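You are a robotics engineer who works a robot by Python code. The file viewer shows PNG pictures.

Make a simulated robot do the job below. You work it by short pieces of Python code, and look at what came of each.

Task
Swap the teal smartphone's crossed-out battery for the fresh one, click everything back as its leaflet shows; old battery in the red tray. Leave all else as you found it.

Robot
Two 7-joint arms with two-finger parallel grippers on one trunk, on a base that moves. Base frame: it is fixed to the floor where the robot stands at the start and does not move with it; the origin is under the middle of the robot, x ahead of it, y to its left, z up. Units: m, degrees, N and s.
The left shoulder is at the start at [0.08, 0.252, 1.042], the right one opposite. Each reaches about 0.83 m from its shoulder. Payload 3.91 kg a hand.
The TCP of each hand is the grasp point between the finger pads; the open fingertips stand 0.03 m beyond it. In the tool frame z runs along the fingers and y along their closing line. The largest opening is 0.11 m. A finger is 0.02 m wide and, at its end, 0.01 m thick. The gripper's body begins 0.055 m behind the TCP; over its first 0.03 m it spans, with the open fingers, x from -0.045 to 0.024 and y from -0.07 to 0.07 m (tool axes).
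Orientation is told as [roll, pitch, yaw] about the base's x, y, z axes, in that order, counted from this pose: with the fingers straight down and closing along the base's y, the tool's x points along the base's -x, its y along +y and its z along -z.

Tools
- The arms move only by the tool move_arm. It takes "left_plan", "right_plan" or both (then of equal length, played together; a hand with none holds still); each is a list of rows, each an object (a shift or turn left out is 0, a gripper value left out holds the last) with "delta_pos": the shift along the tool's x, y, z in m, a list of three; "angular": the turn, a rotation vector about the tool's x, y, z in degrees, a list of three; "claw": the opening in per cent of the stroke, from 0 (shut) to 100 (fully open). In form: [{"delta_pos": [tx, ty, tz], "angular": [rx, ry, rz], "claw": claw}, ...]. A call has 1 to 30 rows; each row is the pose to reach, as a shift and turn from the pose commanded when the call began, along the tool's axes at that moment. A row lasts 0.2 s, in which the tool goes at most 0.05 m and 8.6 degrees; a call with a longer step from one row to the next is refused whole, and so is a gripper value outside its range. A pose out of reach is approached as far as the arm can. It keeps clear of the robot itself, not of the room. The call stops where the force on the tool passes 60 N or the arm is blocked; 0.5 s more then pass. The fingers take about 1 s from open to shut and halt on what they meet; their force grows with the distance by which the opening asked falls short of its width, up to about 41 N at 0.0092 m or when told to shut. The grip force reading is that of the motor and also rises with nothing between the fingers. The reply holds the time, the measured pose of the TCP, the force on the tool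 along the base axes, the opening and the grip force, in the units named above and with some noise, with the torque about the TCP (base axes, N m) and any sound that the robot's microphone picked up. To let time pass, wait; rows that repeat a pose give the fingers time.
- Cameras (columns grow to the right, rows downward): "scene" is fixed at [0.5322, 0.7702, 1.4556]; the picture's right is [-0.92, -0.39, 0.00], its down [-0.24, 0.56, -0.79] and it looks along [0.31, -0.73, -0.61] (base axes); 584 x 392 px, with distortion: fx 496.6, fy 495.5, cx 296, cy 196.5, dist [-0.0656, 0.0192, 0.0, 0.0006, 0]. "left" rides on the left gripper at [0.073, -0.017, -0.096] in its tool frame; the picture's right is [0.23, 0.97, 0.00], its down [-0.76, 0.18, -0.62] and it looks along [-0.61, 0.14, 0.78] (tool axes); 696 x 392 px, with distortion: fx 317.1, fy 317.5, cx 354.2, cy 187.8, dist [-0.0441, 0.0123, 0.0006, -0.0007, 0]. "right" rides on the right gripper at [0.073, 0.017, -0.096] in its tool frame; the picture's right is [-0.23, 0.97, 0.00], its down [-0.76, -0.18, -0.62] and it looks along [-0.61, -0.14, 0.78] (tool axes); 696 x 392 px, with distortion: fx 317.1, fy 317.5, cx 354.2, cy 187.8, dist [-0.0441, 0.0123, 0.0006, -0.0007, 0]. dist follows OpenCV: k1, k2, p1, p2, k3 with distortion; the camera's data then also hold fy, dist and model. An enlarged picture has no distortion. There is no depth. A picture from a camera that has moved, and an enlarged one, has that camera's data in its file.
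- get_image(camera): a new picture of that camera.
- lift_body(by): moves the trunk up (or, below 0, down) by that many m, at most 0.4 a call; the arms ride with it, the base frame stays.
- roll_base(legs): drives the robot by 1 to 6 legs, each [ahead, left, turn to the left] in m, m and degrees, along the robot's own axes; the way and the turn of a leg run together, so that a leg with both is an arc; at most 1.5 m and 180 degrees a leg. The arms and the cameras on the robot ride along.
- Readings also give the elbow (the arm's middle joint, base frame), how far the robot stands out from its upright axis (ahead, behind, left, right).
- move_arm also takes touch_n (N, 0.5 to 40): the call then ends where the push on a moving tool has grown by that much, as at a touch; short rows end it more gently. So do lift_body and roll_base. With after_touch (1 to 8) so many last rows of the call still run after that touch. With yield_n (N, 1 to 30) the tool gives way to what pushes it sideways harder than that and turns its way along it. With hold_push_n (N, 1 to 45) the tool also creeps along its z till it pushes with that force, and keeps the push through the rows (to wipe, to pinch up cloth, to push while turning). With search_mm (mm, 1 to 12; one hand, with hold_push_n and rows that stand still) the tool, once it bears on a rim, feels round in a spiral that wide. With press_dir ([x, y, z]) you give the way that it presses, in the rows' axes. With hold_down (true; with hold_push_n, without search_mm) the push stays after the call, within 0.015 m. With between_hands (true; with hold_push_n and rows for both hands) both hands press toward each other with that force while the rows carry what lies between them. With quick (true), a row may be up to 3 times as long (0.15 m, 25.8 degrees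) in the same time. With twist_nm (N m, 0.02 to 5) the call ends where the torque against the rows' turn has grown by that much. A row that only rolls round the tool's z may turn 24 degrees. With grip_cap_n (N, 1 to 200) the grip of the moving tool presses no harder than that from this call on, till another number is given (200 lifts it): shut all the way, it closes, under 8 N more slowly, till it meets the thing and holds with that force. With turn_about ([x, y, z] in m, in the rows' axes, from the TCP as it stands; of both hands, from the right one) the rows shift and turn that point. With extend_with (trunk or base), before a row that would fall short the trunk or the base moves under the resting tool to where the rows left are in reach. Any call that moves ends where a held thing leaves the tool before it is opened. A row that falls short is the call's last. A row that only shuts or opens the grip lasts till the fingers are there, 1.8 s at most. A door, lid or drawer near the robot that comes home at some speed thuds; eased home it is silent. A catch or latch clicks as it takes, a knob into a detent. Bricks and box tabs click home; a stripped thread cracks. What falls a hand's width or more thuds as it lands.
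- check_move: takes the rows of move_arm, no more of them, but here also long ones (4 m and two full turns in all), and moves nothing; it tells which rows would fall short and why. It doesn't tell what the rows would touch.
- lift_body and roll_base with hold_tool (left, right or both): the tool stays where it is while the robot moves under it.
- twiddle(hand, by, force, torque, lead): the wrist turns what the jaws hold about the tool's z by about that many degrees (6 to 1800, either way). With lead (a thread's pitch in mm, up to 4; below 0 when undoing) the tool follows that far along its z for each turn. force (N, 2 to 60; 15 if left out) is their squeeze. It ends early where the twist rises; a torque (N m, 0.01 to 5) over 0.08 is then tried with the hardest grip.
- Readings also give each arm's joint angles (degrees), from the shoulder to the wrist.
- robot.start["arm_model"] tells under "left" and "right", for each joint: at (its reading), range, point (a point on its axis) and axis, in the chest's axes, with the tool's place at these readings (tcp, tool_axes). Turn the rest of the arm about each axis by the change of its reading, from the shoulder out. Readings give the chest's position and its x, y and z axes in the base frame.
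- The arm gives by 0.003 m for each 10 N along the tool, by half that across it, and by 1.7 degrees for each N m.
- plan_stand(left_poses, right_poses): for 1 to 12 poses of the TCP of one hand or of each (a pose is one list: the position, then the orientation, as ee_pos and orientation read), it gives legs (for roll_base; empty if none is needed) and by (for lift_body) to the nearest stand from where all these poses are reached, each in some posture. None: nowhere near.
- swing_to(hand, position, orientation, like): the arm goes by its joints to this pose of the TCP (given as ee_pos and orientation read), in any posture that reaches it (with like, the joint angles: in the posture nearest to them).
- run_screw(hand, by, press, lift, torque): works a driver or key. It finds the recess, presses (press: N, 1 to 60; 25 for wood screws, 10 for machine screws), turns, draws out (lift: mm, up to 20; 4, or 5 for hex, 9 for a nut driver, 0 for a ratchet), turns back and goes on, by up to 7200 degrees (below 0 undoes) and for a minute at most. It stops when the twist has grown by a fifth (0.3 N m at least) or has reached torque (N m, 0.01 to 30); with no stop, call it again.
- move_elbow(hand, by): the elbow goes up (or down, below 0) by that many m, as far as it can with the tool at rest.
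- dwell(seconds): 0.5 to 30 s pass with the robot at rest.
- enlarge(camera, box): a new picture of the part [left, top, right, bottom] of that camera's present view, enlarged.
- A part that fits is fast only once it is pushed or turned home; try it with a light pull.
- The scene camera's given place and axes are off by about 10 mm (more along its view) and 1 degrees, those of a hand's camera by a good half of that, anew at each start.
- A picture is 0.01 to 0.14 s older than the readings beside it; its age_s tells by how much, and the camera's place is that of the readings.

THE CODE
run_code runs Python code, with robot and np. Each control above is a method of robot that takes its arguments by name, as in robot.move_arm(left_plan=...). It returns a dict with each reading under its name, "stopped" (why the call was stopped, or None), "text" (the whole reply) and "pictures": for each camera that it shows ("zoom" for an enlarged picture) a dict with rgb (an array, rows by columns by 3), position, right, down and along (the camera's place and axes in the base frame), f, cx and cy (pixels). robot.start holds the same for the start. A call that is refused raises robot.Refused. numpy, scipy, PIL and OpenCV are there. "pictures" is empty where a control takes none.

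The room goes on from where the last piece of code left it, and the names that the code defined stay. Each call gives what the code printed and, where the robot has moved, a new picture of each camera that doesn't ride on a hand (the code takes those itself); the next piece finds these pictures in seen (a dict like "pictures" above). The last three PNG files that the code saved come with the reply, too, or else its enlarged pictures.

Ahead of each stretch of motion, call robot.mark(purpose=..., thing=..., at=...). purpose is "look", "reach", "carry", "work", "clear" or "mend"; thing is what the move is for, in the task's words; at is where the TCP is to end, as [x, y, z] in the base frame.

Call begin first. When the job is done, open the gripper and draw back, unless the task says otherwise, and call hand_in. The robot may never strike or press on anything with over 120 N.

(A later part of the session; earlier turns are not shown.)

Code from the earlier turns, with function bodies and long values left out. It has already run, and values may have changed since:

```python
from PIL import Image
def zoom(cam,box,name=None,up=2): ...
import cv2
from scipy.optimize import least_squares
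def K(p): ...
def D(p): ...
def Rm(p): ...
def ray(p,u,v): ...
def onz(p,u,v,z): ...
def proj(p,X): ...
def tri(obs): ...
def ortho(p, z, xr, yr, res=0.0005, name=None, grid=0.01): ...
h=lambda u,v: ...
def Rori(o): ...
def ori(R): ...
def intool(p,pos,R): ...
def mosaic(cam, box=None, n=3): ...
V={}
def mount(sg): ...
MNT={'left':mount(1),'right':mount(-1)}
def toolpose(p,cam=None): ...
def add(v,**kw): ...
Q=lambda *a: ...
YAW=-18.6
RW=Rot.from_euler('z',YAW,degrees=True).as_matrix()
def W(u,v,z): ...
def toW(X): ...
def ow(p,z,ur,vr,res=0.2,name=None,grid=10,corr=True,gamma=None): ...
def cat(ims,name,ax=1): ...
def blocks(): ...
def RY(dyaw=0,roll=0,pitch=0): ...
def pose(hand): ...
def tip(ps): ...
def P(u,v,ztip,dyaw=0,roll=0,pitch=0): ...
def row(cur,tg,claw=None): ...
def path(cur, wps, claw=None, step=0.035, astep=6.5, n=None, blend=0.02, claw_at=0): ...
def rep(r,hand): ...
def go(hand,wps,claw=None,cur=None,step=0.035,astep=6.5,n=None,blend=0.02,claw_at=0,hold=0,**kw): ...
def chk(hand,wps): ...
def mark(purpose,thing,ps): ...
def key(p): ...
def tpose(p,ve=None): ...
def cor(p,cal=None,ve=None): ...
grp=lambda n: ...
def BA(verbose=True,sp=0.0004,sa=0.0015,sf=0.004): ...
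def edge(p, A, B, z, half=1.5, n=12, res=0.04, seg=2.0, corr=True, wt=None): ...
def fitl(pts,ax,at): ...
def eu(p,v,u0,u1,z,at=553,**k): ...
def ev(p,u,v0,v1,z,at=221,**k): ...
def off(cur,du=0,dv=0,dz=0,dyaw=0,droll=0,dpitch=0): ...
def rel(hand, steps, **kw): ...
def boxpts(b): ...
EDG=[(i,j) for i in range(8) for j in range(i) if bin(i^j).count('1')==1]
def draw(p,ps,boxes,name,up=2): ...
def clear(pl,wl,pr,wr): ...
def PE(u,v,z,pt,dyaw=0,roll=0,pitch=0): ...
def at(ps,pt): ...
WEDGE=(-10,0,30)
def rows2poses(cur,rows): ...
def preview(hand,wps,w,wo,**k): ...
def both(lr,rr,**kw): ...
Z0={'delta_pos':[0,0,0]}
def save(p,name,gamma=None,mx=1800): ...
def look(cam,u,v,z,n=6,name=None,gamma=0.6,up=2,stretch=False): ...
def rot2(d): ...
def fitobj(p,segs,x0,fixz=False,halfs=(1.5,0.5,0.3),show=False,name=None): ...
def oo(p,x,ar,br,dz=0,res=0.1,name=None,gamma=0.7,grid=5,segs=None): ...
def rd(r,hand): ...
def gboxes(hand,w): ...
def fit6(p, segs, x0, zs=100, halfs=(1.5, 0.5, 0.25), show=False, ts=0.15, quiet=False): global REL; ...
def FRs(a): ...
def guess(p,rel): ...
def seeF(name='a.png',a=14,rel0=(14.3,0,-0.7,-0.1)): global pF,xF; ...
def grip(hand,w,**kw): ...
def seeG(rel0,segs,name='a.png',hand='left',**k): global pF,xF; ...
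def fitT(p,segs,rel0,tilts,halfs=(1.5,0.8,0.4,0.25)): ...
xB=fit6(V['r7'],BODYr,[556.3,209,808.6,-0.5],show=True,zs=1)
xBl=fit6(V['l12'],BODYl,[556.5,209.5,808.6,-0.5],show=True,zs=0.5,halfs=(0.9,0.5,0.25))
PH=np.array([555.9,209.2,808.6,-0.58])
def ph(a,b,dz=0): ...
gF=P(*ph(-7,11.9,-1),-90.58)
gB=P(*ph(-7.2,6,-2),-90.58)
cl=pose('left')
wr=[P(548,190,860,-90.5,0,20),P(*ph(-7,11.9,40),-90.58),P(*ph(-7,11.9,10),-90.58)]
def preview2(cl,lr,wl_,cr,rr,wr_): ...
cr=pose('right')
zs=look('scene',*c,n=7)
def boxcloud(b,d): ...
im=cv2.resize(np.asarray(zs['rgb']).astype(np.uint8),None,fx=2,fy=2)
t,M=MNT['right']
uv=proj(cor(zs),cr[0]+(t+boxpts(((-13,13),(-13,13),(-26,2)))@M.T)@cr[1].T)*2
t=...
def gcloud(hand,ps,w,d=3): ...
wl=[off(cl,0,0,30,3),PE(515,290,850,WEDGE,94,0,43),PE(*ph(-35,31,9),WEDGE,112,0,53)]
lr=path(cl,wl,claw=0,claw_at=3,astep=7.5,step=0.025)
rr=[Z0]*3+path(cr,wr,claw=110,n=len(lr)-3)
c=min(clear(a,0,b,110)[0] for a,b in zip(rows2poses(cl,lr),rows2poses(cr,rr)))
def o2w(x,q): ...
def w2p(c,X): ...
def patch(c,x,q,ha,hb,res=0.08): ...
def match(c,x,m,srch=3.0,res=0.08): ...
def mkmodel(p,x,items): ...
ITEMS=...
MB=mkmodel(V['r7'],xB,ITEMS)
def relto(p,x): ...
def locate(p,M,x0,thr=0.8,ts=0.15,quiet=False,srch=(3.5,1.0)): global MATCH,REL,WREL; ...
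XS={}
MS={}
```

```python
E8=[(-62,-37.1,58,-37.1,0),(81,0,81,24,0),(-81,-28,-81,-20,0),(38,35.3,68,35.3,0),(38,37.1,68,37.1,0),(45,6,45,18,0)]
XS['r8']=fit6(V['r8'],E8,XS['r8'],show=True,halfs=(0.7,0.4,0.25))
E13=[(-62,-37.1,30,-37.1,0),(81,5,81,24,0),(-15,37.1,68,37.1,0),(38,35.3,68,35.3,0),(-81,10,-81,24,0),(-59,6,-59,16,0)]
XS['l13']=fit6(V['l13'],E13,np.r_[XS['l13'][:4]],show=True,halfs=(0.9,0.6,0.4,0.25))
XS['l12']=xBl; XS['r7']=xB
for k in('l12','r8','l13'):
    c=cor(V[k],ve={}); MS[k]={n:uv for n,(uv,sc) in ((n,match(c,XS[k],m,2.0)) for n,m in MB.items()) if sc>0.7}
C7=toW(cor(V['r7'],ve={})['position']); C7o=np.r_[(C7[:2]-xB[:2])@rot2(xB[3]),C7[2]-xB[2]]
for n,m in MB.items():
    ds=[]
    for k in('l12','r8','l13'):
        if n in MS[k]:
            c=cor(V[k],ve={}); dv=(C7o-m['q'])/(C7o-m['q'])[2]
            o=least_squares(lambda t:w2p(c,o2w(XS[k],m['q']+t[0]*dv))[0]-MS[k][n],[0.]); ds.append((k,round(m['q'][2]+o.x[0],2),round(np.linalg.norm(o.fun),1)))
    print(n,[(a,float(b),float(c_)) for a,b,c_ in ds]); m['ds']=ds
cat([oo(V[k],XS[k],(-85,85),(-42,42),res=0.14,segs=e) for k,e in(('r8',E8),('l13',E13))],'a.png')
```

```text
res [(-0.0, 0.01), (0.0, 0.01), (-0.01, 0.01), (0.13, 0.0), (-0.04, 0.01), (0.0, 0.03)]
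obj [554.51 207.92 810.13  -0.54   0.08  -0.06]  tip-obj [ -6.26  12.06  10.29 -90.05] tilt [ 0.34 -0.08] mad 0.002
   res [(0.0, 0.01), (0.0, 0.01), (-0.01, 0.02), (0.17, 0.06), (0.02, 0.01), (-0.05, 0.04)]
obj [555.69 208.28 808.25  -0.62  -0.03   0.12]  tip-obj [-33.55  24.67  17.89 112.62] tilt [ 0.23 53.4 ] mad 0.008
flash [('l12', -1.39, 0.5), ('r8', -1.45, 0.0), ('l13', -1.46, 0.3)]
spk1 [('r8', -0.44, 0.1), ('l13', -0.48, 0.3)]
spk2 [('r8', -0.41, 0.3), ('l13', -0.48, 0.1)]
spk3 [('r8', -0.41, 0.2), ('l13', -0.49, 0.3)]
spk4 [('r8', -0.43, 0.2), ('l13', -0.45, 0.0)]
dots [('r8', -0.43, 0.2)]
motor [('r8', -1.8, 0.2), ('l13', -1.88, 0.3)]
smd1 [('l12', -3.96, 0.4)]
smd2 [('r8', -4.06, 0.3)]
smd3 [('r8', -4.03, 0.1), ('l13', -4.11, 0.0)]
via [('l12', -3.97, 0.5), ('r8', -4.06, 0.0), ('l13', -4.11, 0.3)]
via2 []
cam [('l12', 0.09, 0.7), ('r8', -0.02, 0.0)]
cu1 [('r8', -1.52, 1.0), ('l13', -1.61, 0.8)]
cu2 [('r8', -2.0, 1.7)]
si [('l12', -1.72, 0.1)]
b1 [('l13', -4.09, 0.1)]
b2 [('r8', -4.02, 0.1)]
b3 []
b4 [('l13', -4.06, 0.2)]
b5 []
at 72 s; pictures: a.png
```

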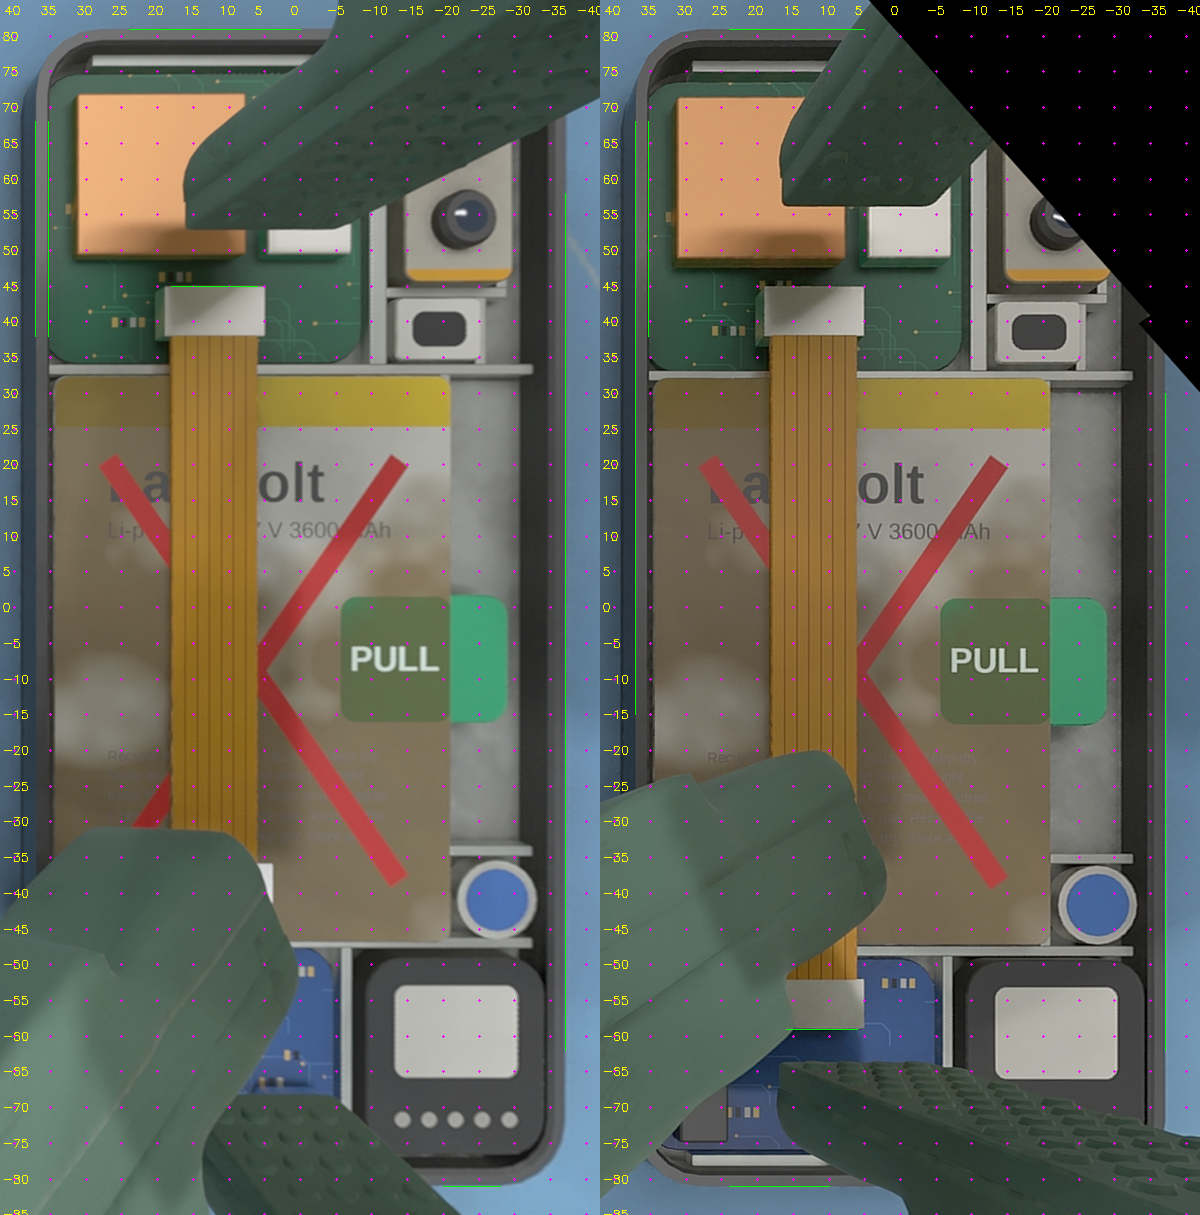

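```python
for n,z in dict(flash=-1.44,spk1=-.45,spk2=-.45,spk3=-.45,spk4=-.45,dots=-.45,motor=-1.84,si=-1.7).items(): ITEMS[n]=ITEMS[n][:2]+(z,)+ITEMS[n][3:]
for n in ITEMS:
    if ITEMS[n][2]==-3.9: ITEMS[n]=ITEMS[n][:2]+(-4.05,)+ITEMS[n][3:]
MB=mkmodel(V['r7'],xB,{k:v for k,v in ITEMS.items() if k[:2]!='cu'})
MB.update(mkmodel(V['r8'],XS['r8'],dict(smd4=(40,25,-4.05,1.6,3.4),via3=(35.3,27.5,-4.05,0.8,1.5),via4=(43.6,-7,-4.05,1.3,1.3))))
locate(V['r8'],MB,PH); locate(V['l13'],MB,PH)
def see(hand,M=None,x0=None,name=None,box=None,n=3,**k):
    p=mosaic(hand,box or [140,0,570,270],n); LAST[hand]=p
    if name: save(p,name,0.7)
    return locate(p,M or MB,PH if x0 is None else x0,**k)
LAST={}
cl=pose('left')
mark('work',"teal smartphone's body (hold it down on the old battery)",off(cl,1,-2.5,-11))
r=rel('left',[(0.5,-1.2,-3),(1,-2.3,-6.5),(1,-2.5,-8.5),(1,-2.5,-9),(1,-2.5,-9),(1,-2.5,-9)],hold_push_n=22,hold_down=True,press_dir=(cl[1].T@[0,0,-1]).tolist())
see('left',name='a.png'); see('right',name='b.png')
```

```text
right obj [554.52 207.9  810.11  -0.56   0.01  -0.05] tip-obj [ -6.28  12.08  10.3  -90.03] wedge [-6.3  2.1 10.3] tilt [ 0.34 -0.08] n 14 / 14 med 0.11
left obj [555.68 208.36 808.3   -0.61  -0.04   0.05] tip-obj [-33.54  24.59  17.86 112.61] wedge [-35.8  30.1   9.8] tilt [ 0.23 53.4 ] n 12 / 12 med 0.13
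left t 73.0 tip [525.36 229.95 815.38] ori [ -0.97  54.81 111.14] | read [523.8 231.2 815.4] F [ 0.9  1.2 22.2] M [-0.34 -0.16  0.02] w 0.0 g 31.4 stop None
    {'left_mean force': [-0.16, 0.5, 23.36], 'left_still pressing with': 22, 'right_mean force': [0.3, 0.11, 0.05], "left joints allow a turn about the tool's z of": [120.0, -290.0]}
left obj [556.7  207.51 808.38  -0.61   0.03  -0.07] tip-obj [-31.58  22.1    7.04 111.75] wedge [-33.7  27.5  -1.1] tilt [-0.97 54.81] n 12 / 12 med 0.14
right obj [554.53 207.21 810.23  -0.62   0.01  -0.09] tip-obj [ -7.44  11.7   10.83 -90.04] wedge [-7.4  1.7 10.8] tilt [0.35 0.13] n 15 / 15 med 0.14
at 73 s; pictures: scene, a.png, b.png
```

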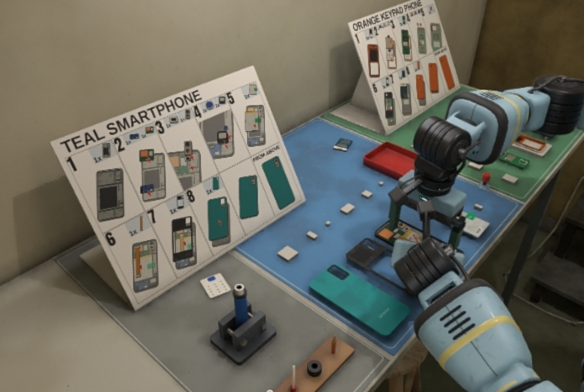

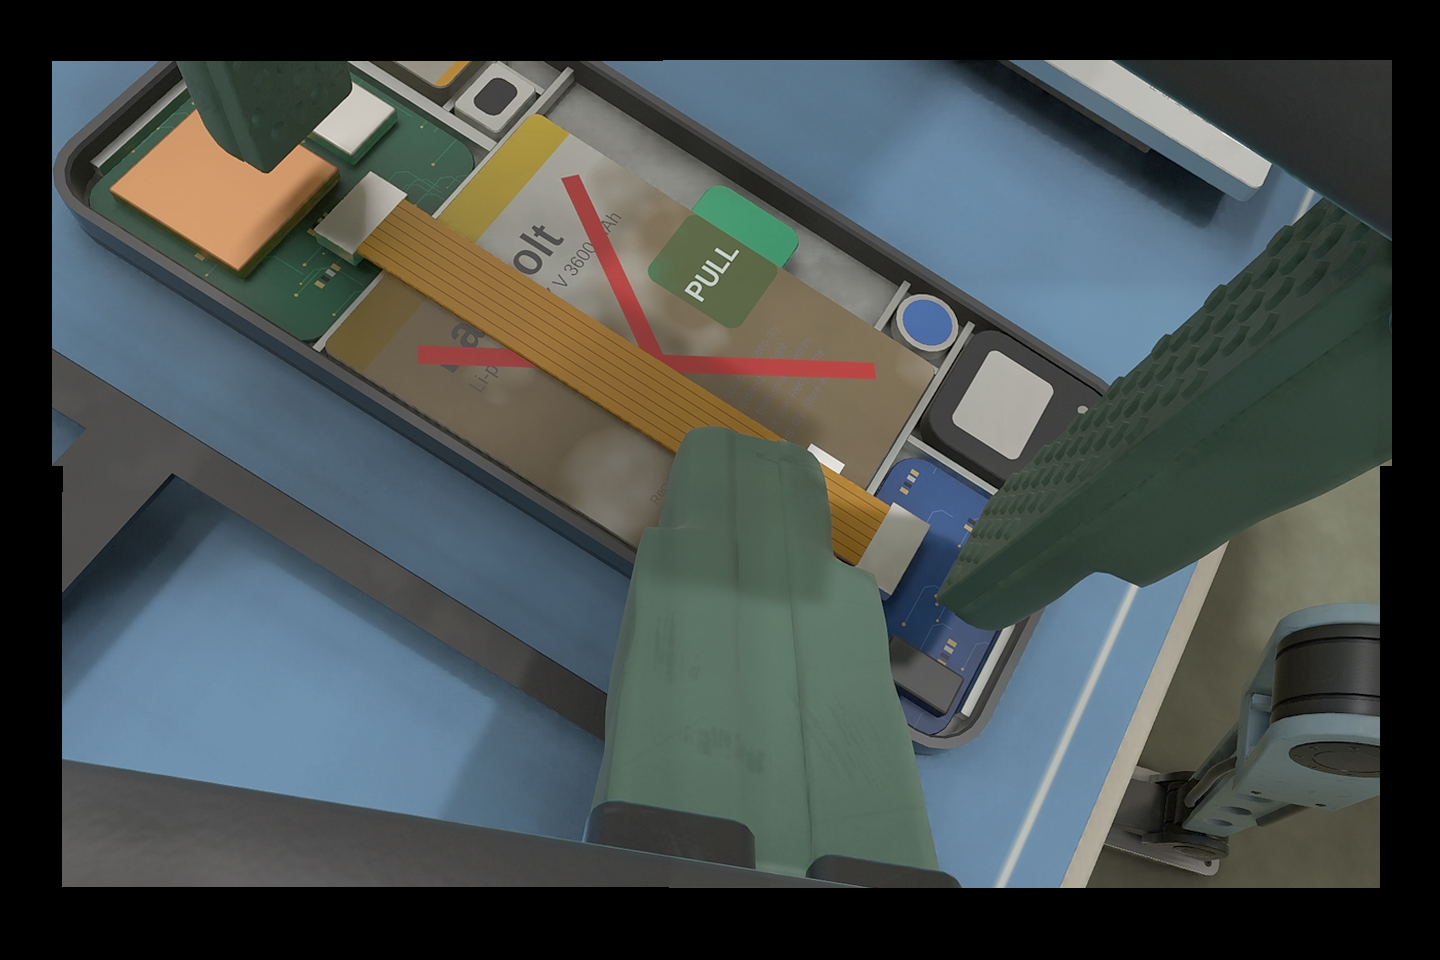

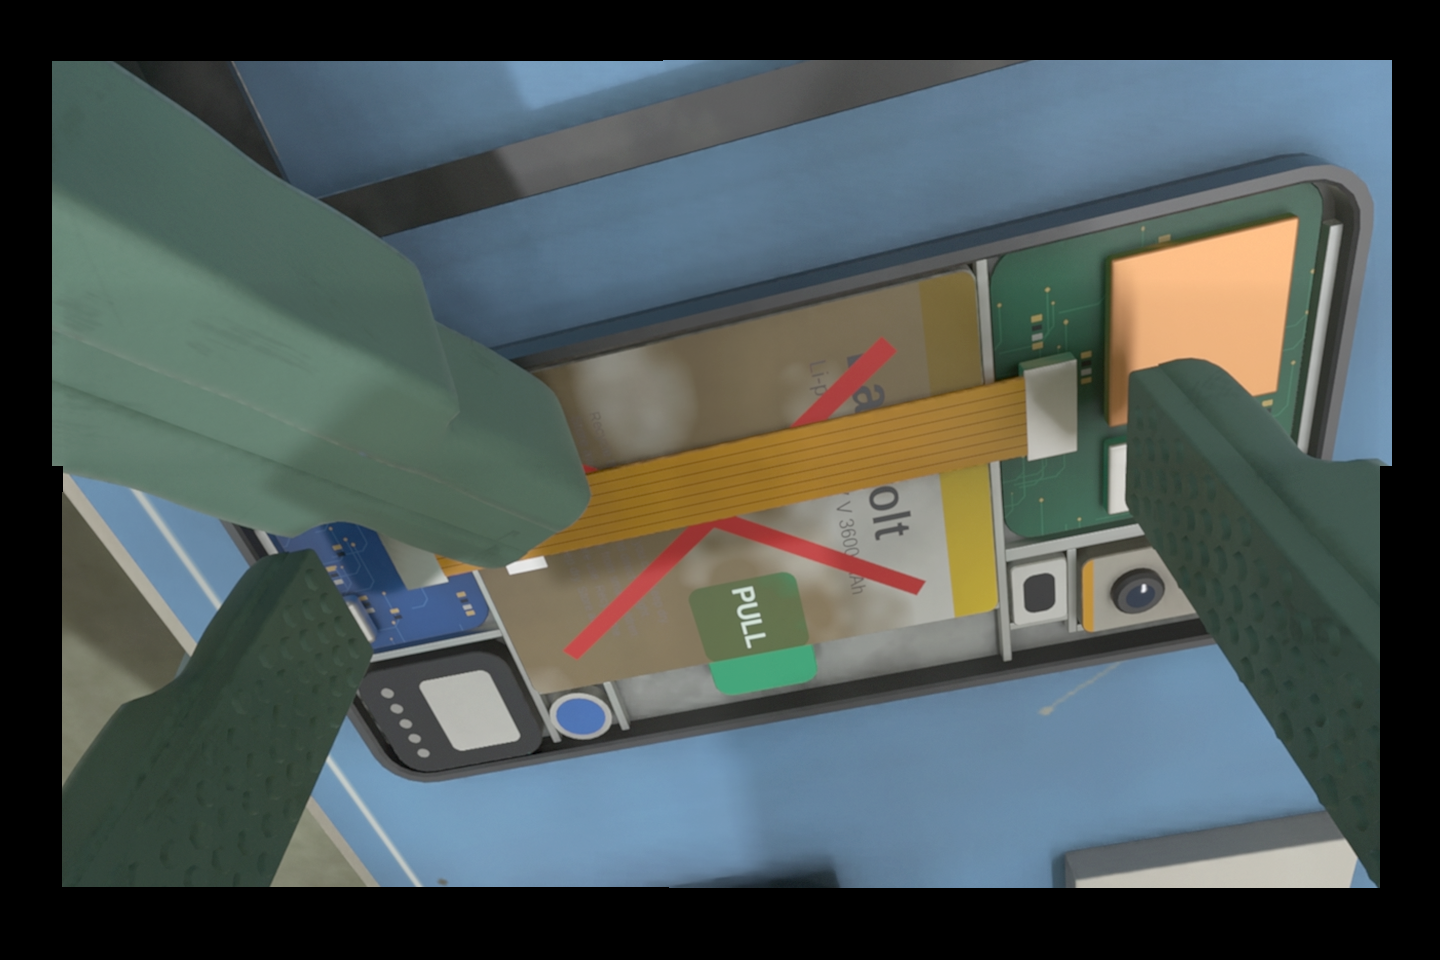

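```python
mark('reach',"teal smartphone's flex cable",off(pose('right'),0.3,0,-12))
r=rel('right',[(0.2,0,-4),(0.3,0,-8),(0.3,0,-9.5),(0.3,0,-10),(0.3,0,-10),(0.3,0,-10)],hold_push_n=3)
see('right',name='b.png'); look('left',*ph(46,12,-1),8,'a.png',0.8); look('left',*ph(-59,12,-1),8,'c.png',0.8)
```

```text
right t 74.4 tip [547.08 220.92 809.39] ori [  0.01  -0.07 -90.73] | read [547.5 221.1 808.9] F [ 1.4 -0.7  4.2] M [-0.04  0.19  0.02] w 0.1097 g 0.0 stop None
    {'left_mean force': [-0.22, 0.97, 21.45], 'left_still pressing with': 22, 'right_mean force': [1.28, -0.2, 3.73], "right joints allow a turn about the tool's z of": [180.0, -160.0]}
right obj [553.95 209.52 810.16  -0.64   0.03  -0.15] tip-obj [ -7.    11.32  -0.74 -90.09] wedge [-7.   1.3 -0.8] tilt [ 0.01 -0.07] n 14 / 14 med 0.17
at 74 s; pictures: scene, b.png, a.png, c.png
```

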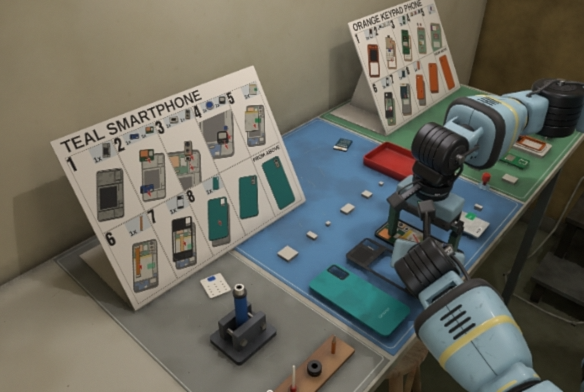

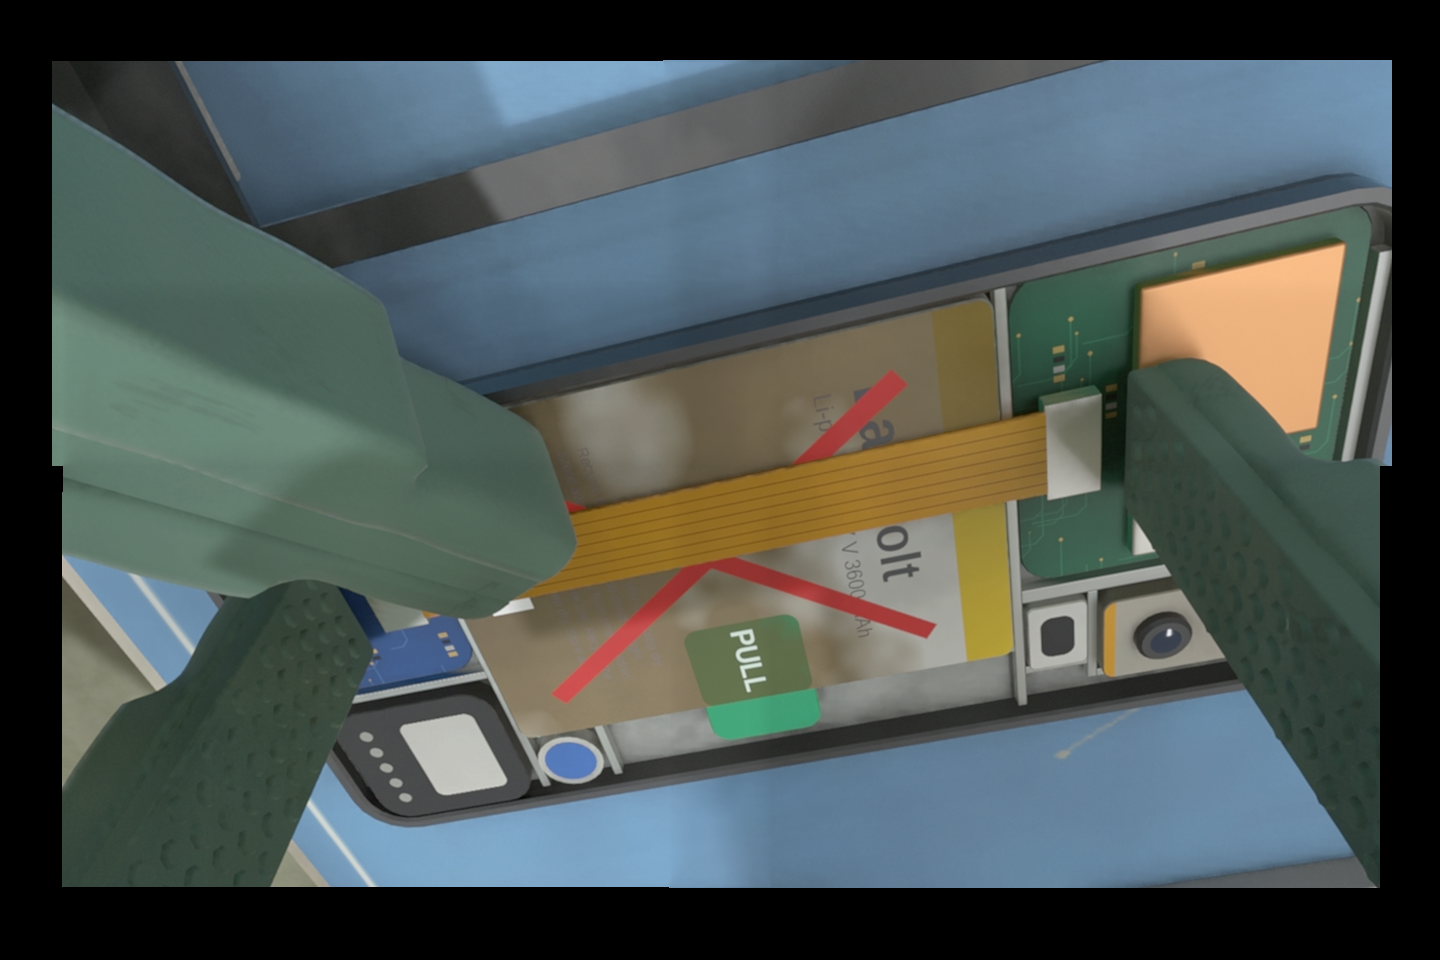

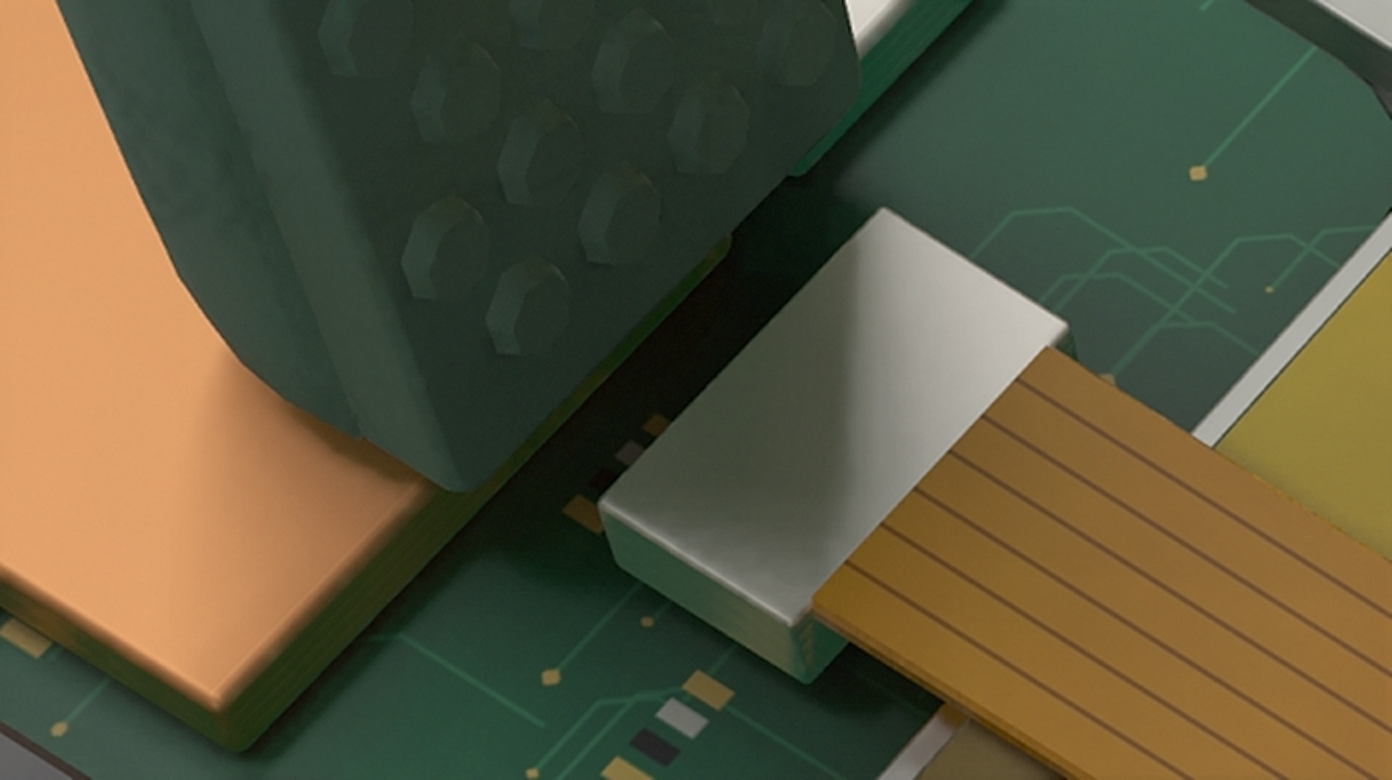

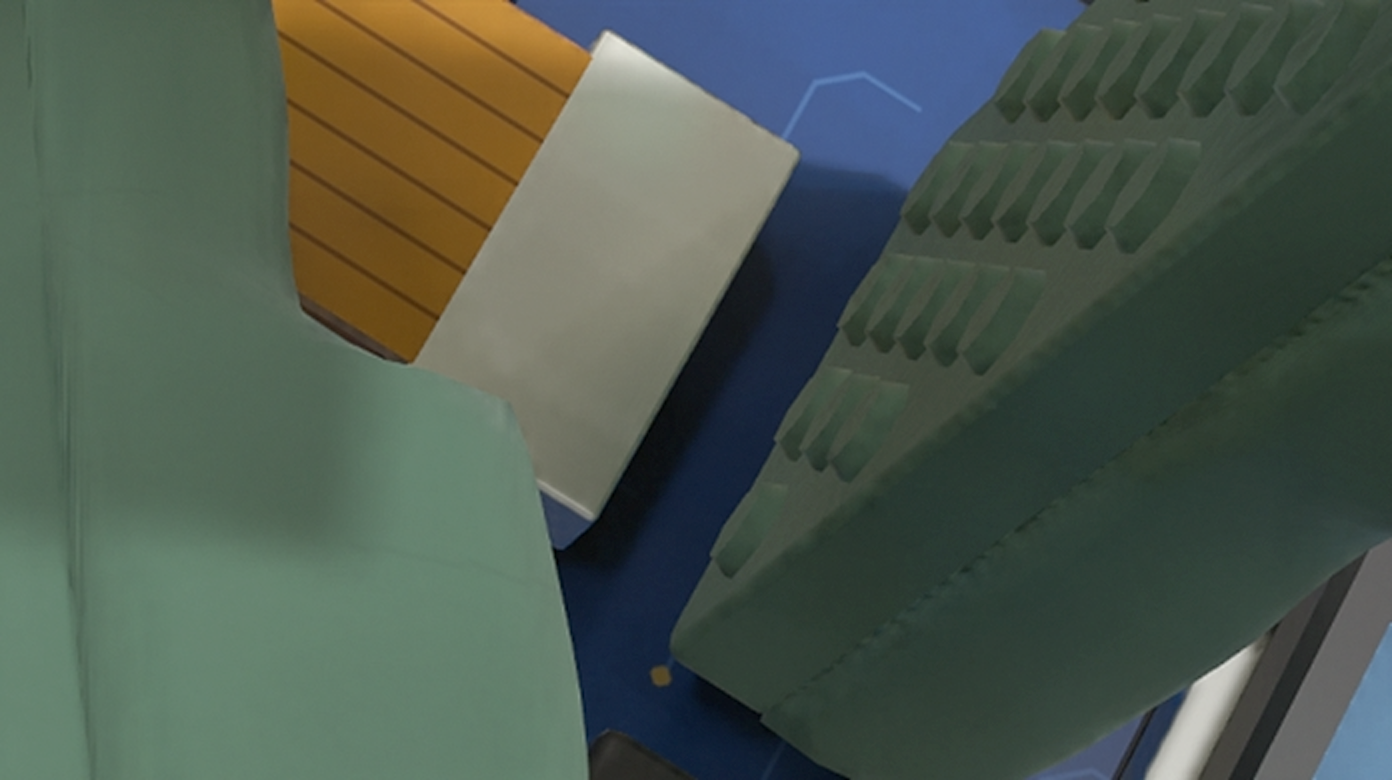

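```python
x=see('right',name='r.png'); print(x)
p=mosaic('left',[140,0,570,270],3); save(p,'l.png',0.7)
q=look('scene',555,208,810,n=6,name='s.png')
```

```text
right obj [553.95 209.52 810.17  -0.64   0.03  -0.15] tip-obj [ -7.    11.32  -0.74 -90.09] wedge [-7.   1.3 -0.8] tilt [ 0.01 -0.07] n 14 / 14 med 0.17
[553.9516 209.5213 810.1651  -0.6365   0.0338  -0.1509]
at 74 s; pictures: r.png, l.png, s.png
```

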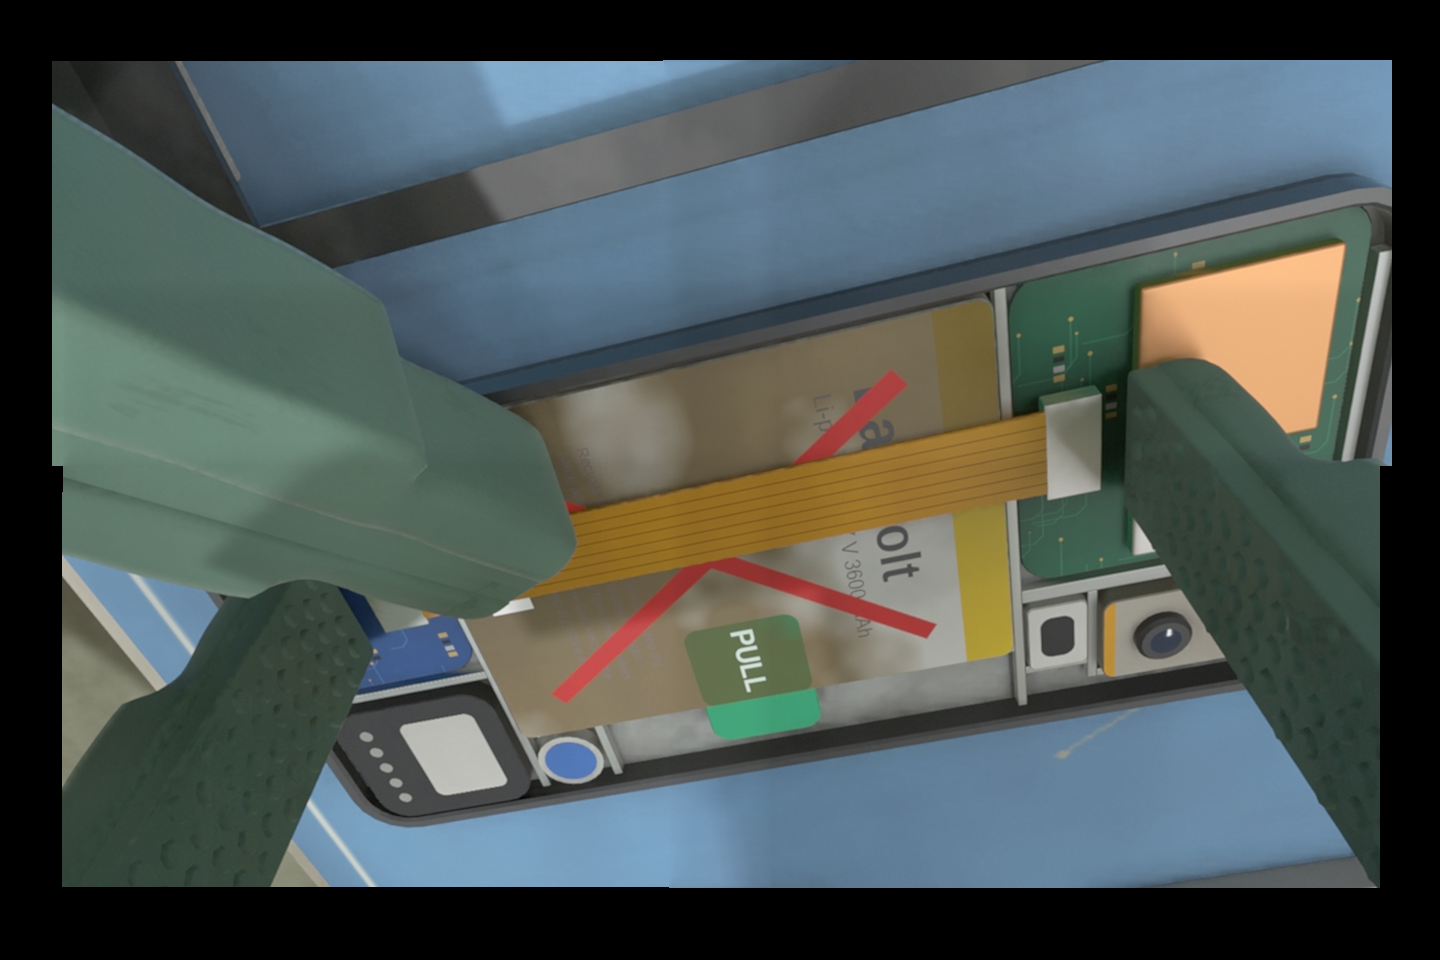

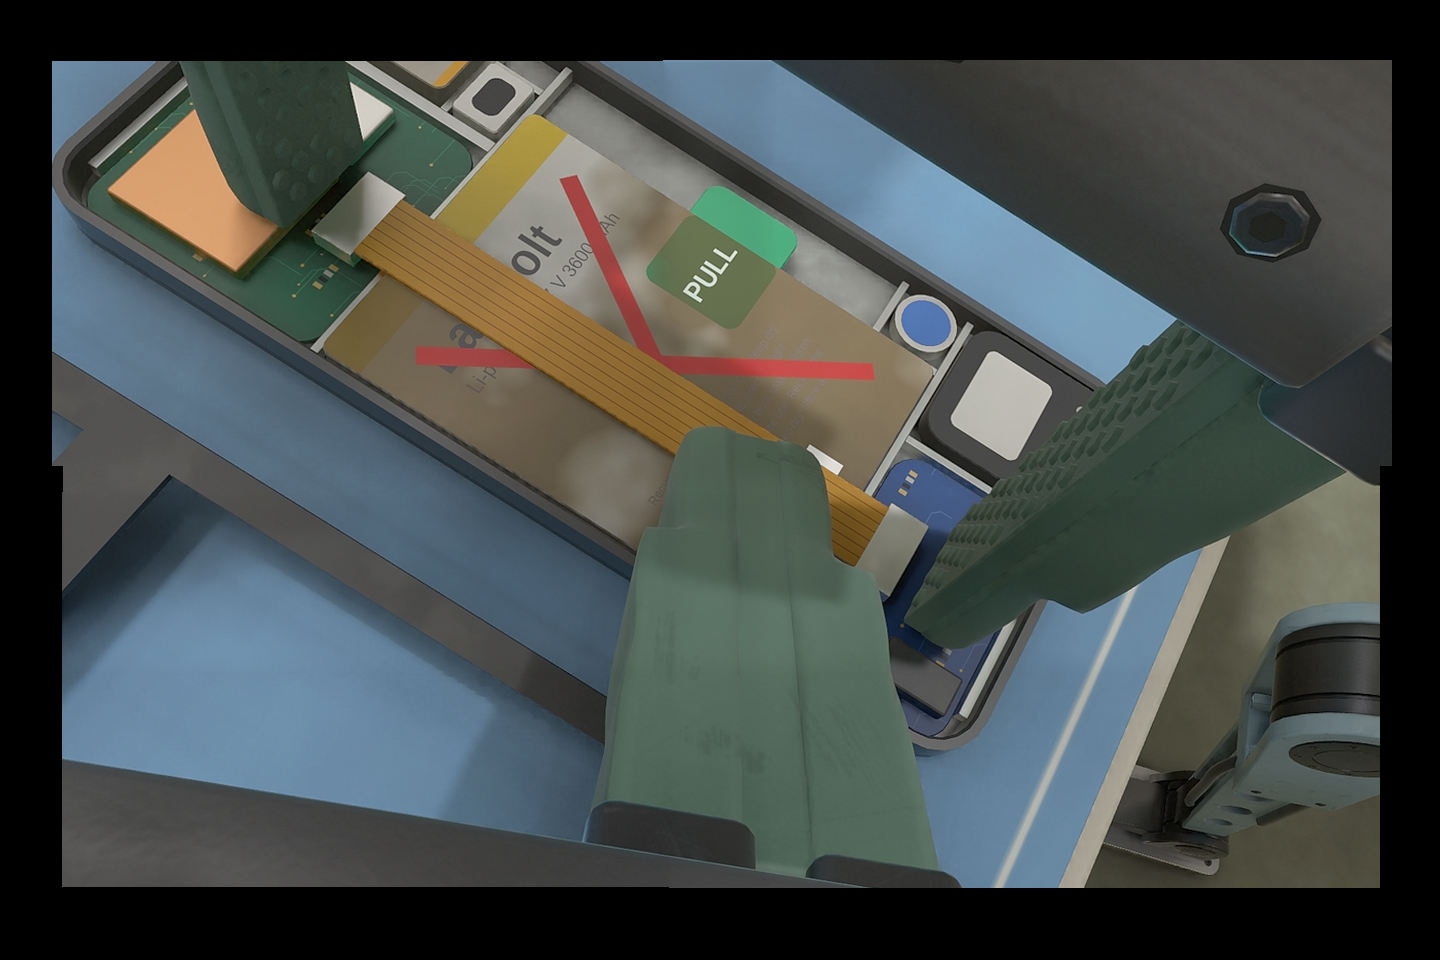

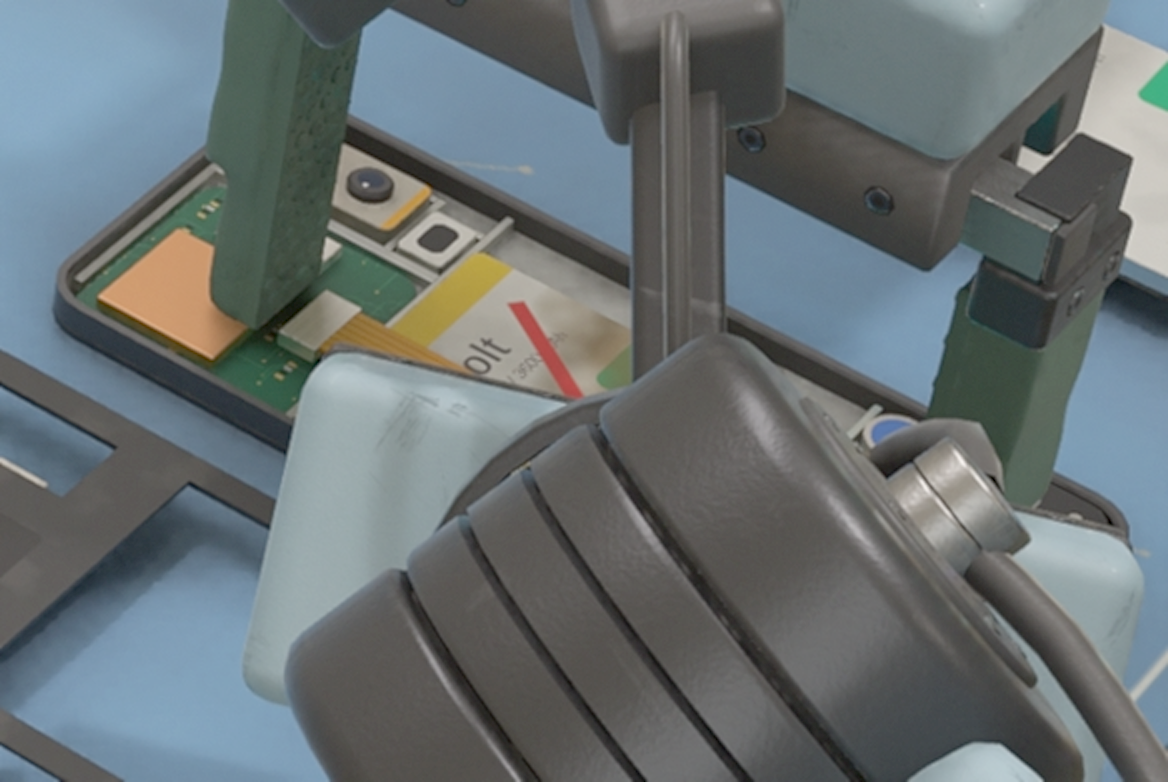

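```python
q1=look('left',*ph(47,12,0),n=9,name='a.png',gamma=0.55)
q2=look('left',*ph(-62,12,0),n=7,name='b.png',gamma=0.55)
q3=look('right',*ph(47,12,0),n=9,name='c.png',gamma=0.55)
```

```text
at 74 s; pictures: a.png, b.png, c.png
```

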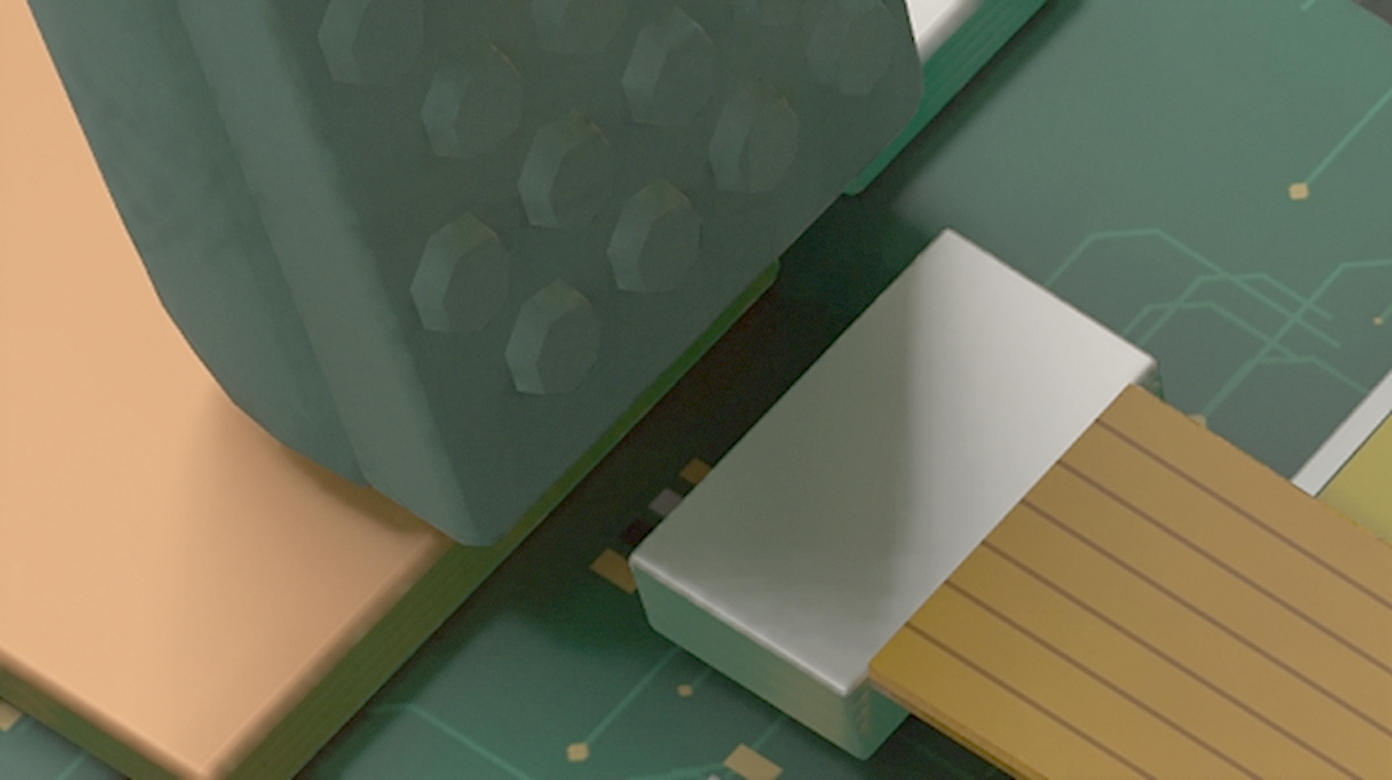

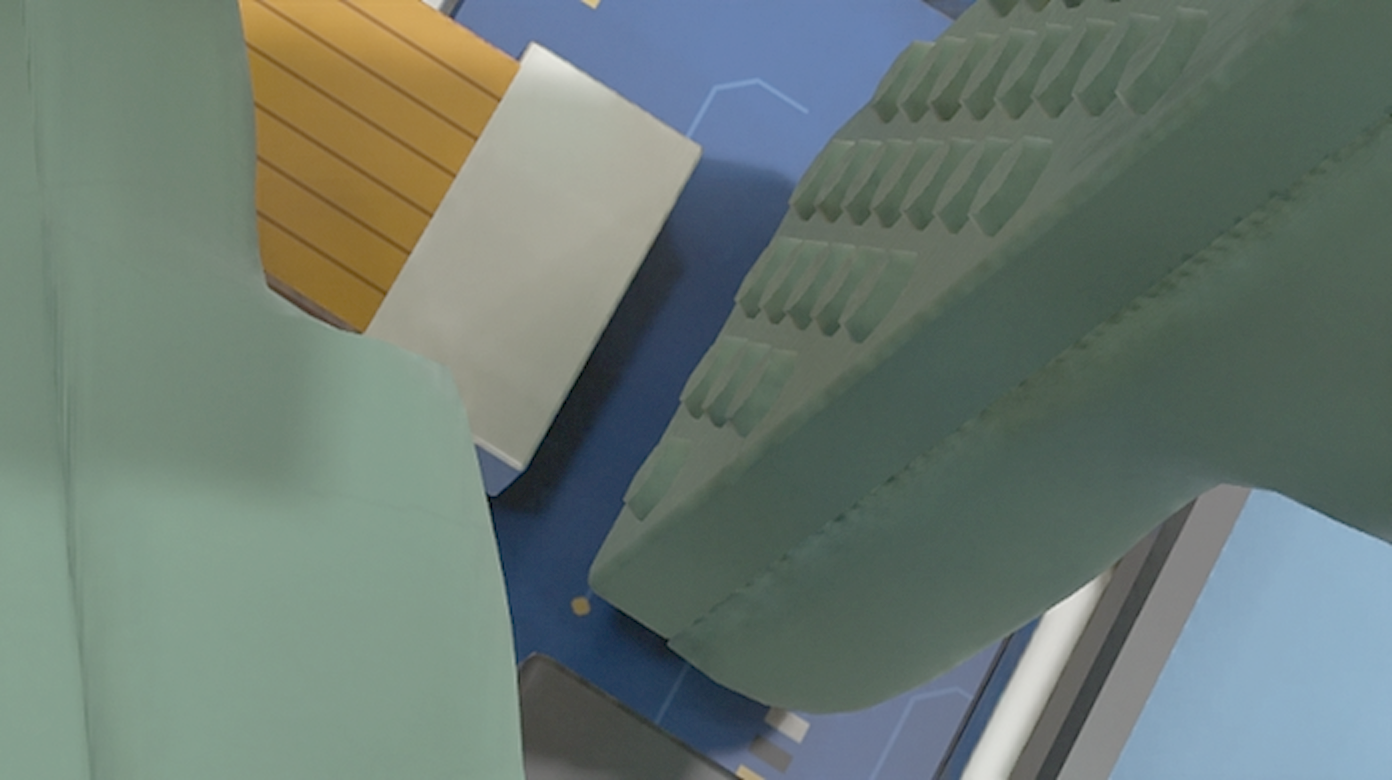

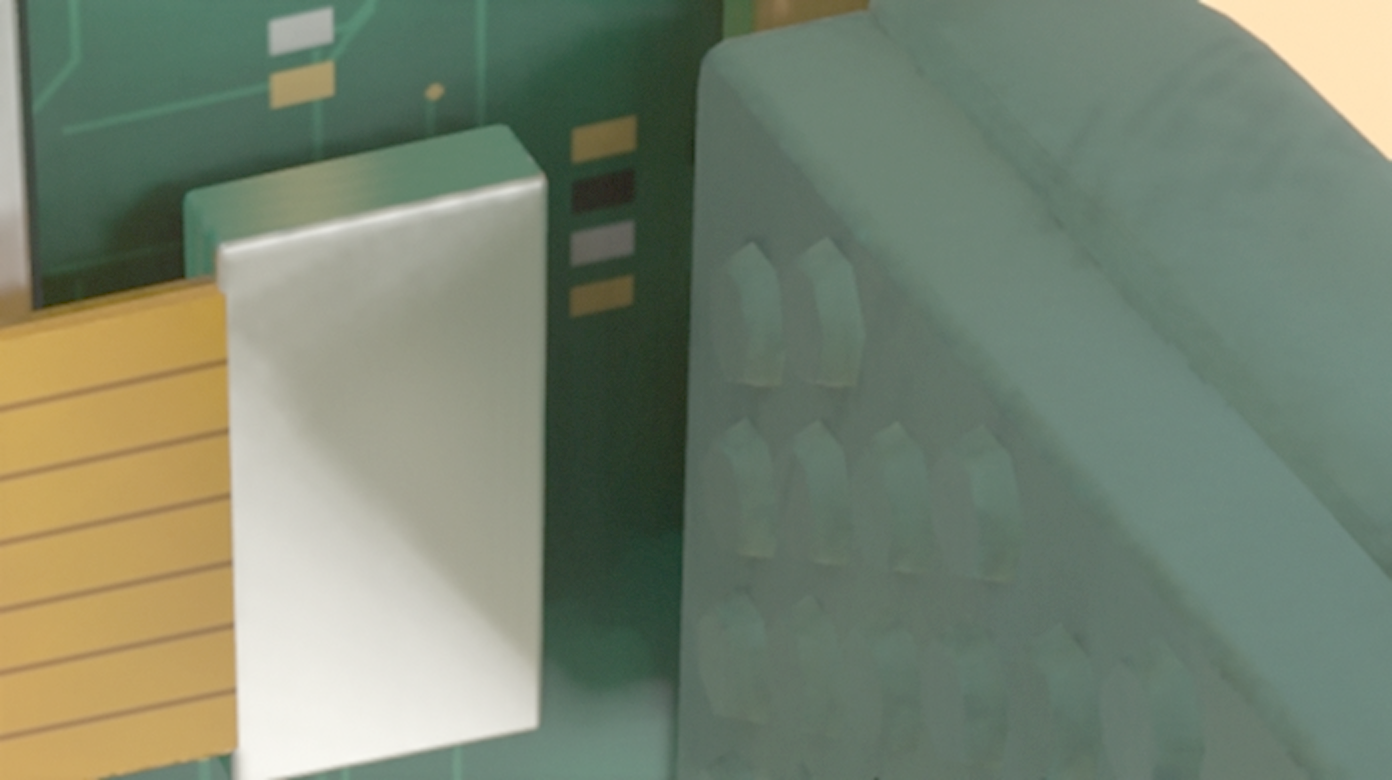

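```python
mark('reach','flex cable',pose('right'))
r=grip('right',95,grip_cap_n=18)
x=see('right',name='r.png')
q1=look('left',*ph(47,12,0),n=9,name='a.png',gamma=0.55)
q2=look('left',*ph(-62,12,0),n=7,name='b.png',gamma=0.55)
print(r['left_contact_force'])
```

```text
right t 75.3 tip [547.47 217.86 809.2 ] ori [ -0.18   0.04 -90.73] | read [547.5 221.5 808.8] F [ 0.6 -0.6  4.1] M [-0.01  0.04  0.01] w 0.1034 g 15.9 stop None
    {'left_mean force': [0.1, 0.28, 21.19], 'left_still pressing with': 22, 'right_mean force': [0.68, -0.59, 3.24], "right joints allow a turn about the tool's z of": [180.0, -160.0]}
right obj [553.32 208.55 808.6   -0.7   -0.    -0.  ] tip-obj [ -5.96   9.24   0.6  -90.02] wedge [-6.  -0.8  0.6] tilt [-0.18  0.04] n 1 / 1 med 0.0
[0.6, 1.1, 20.4]
at 75 s; pictures: scene, r.png, a.png, b.png
```

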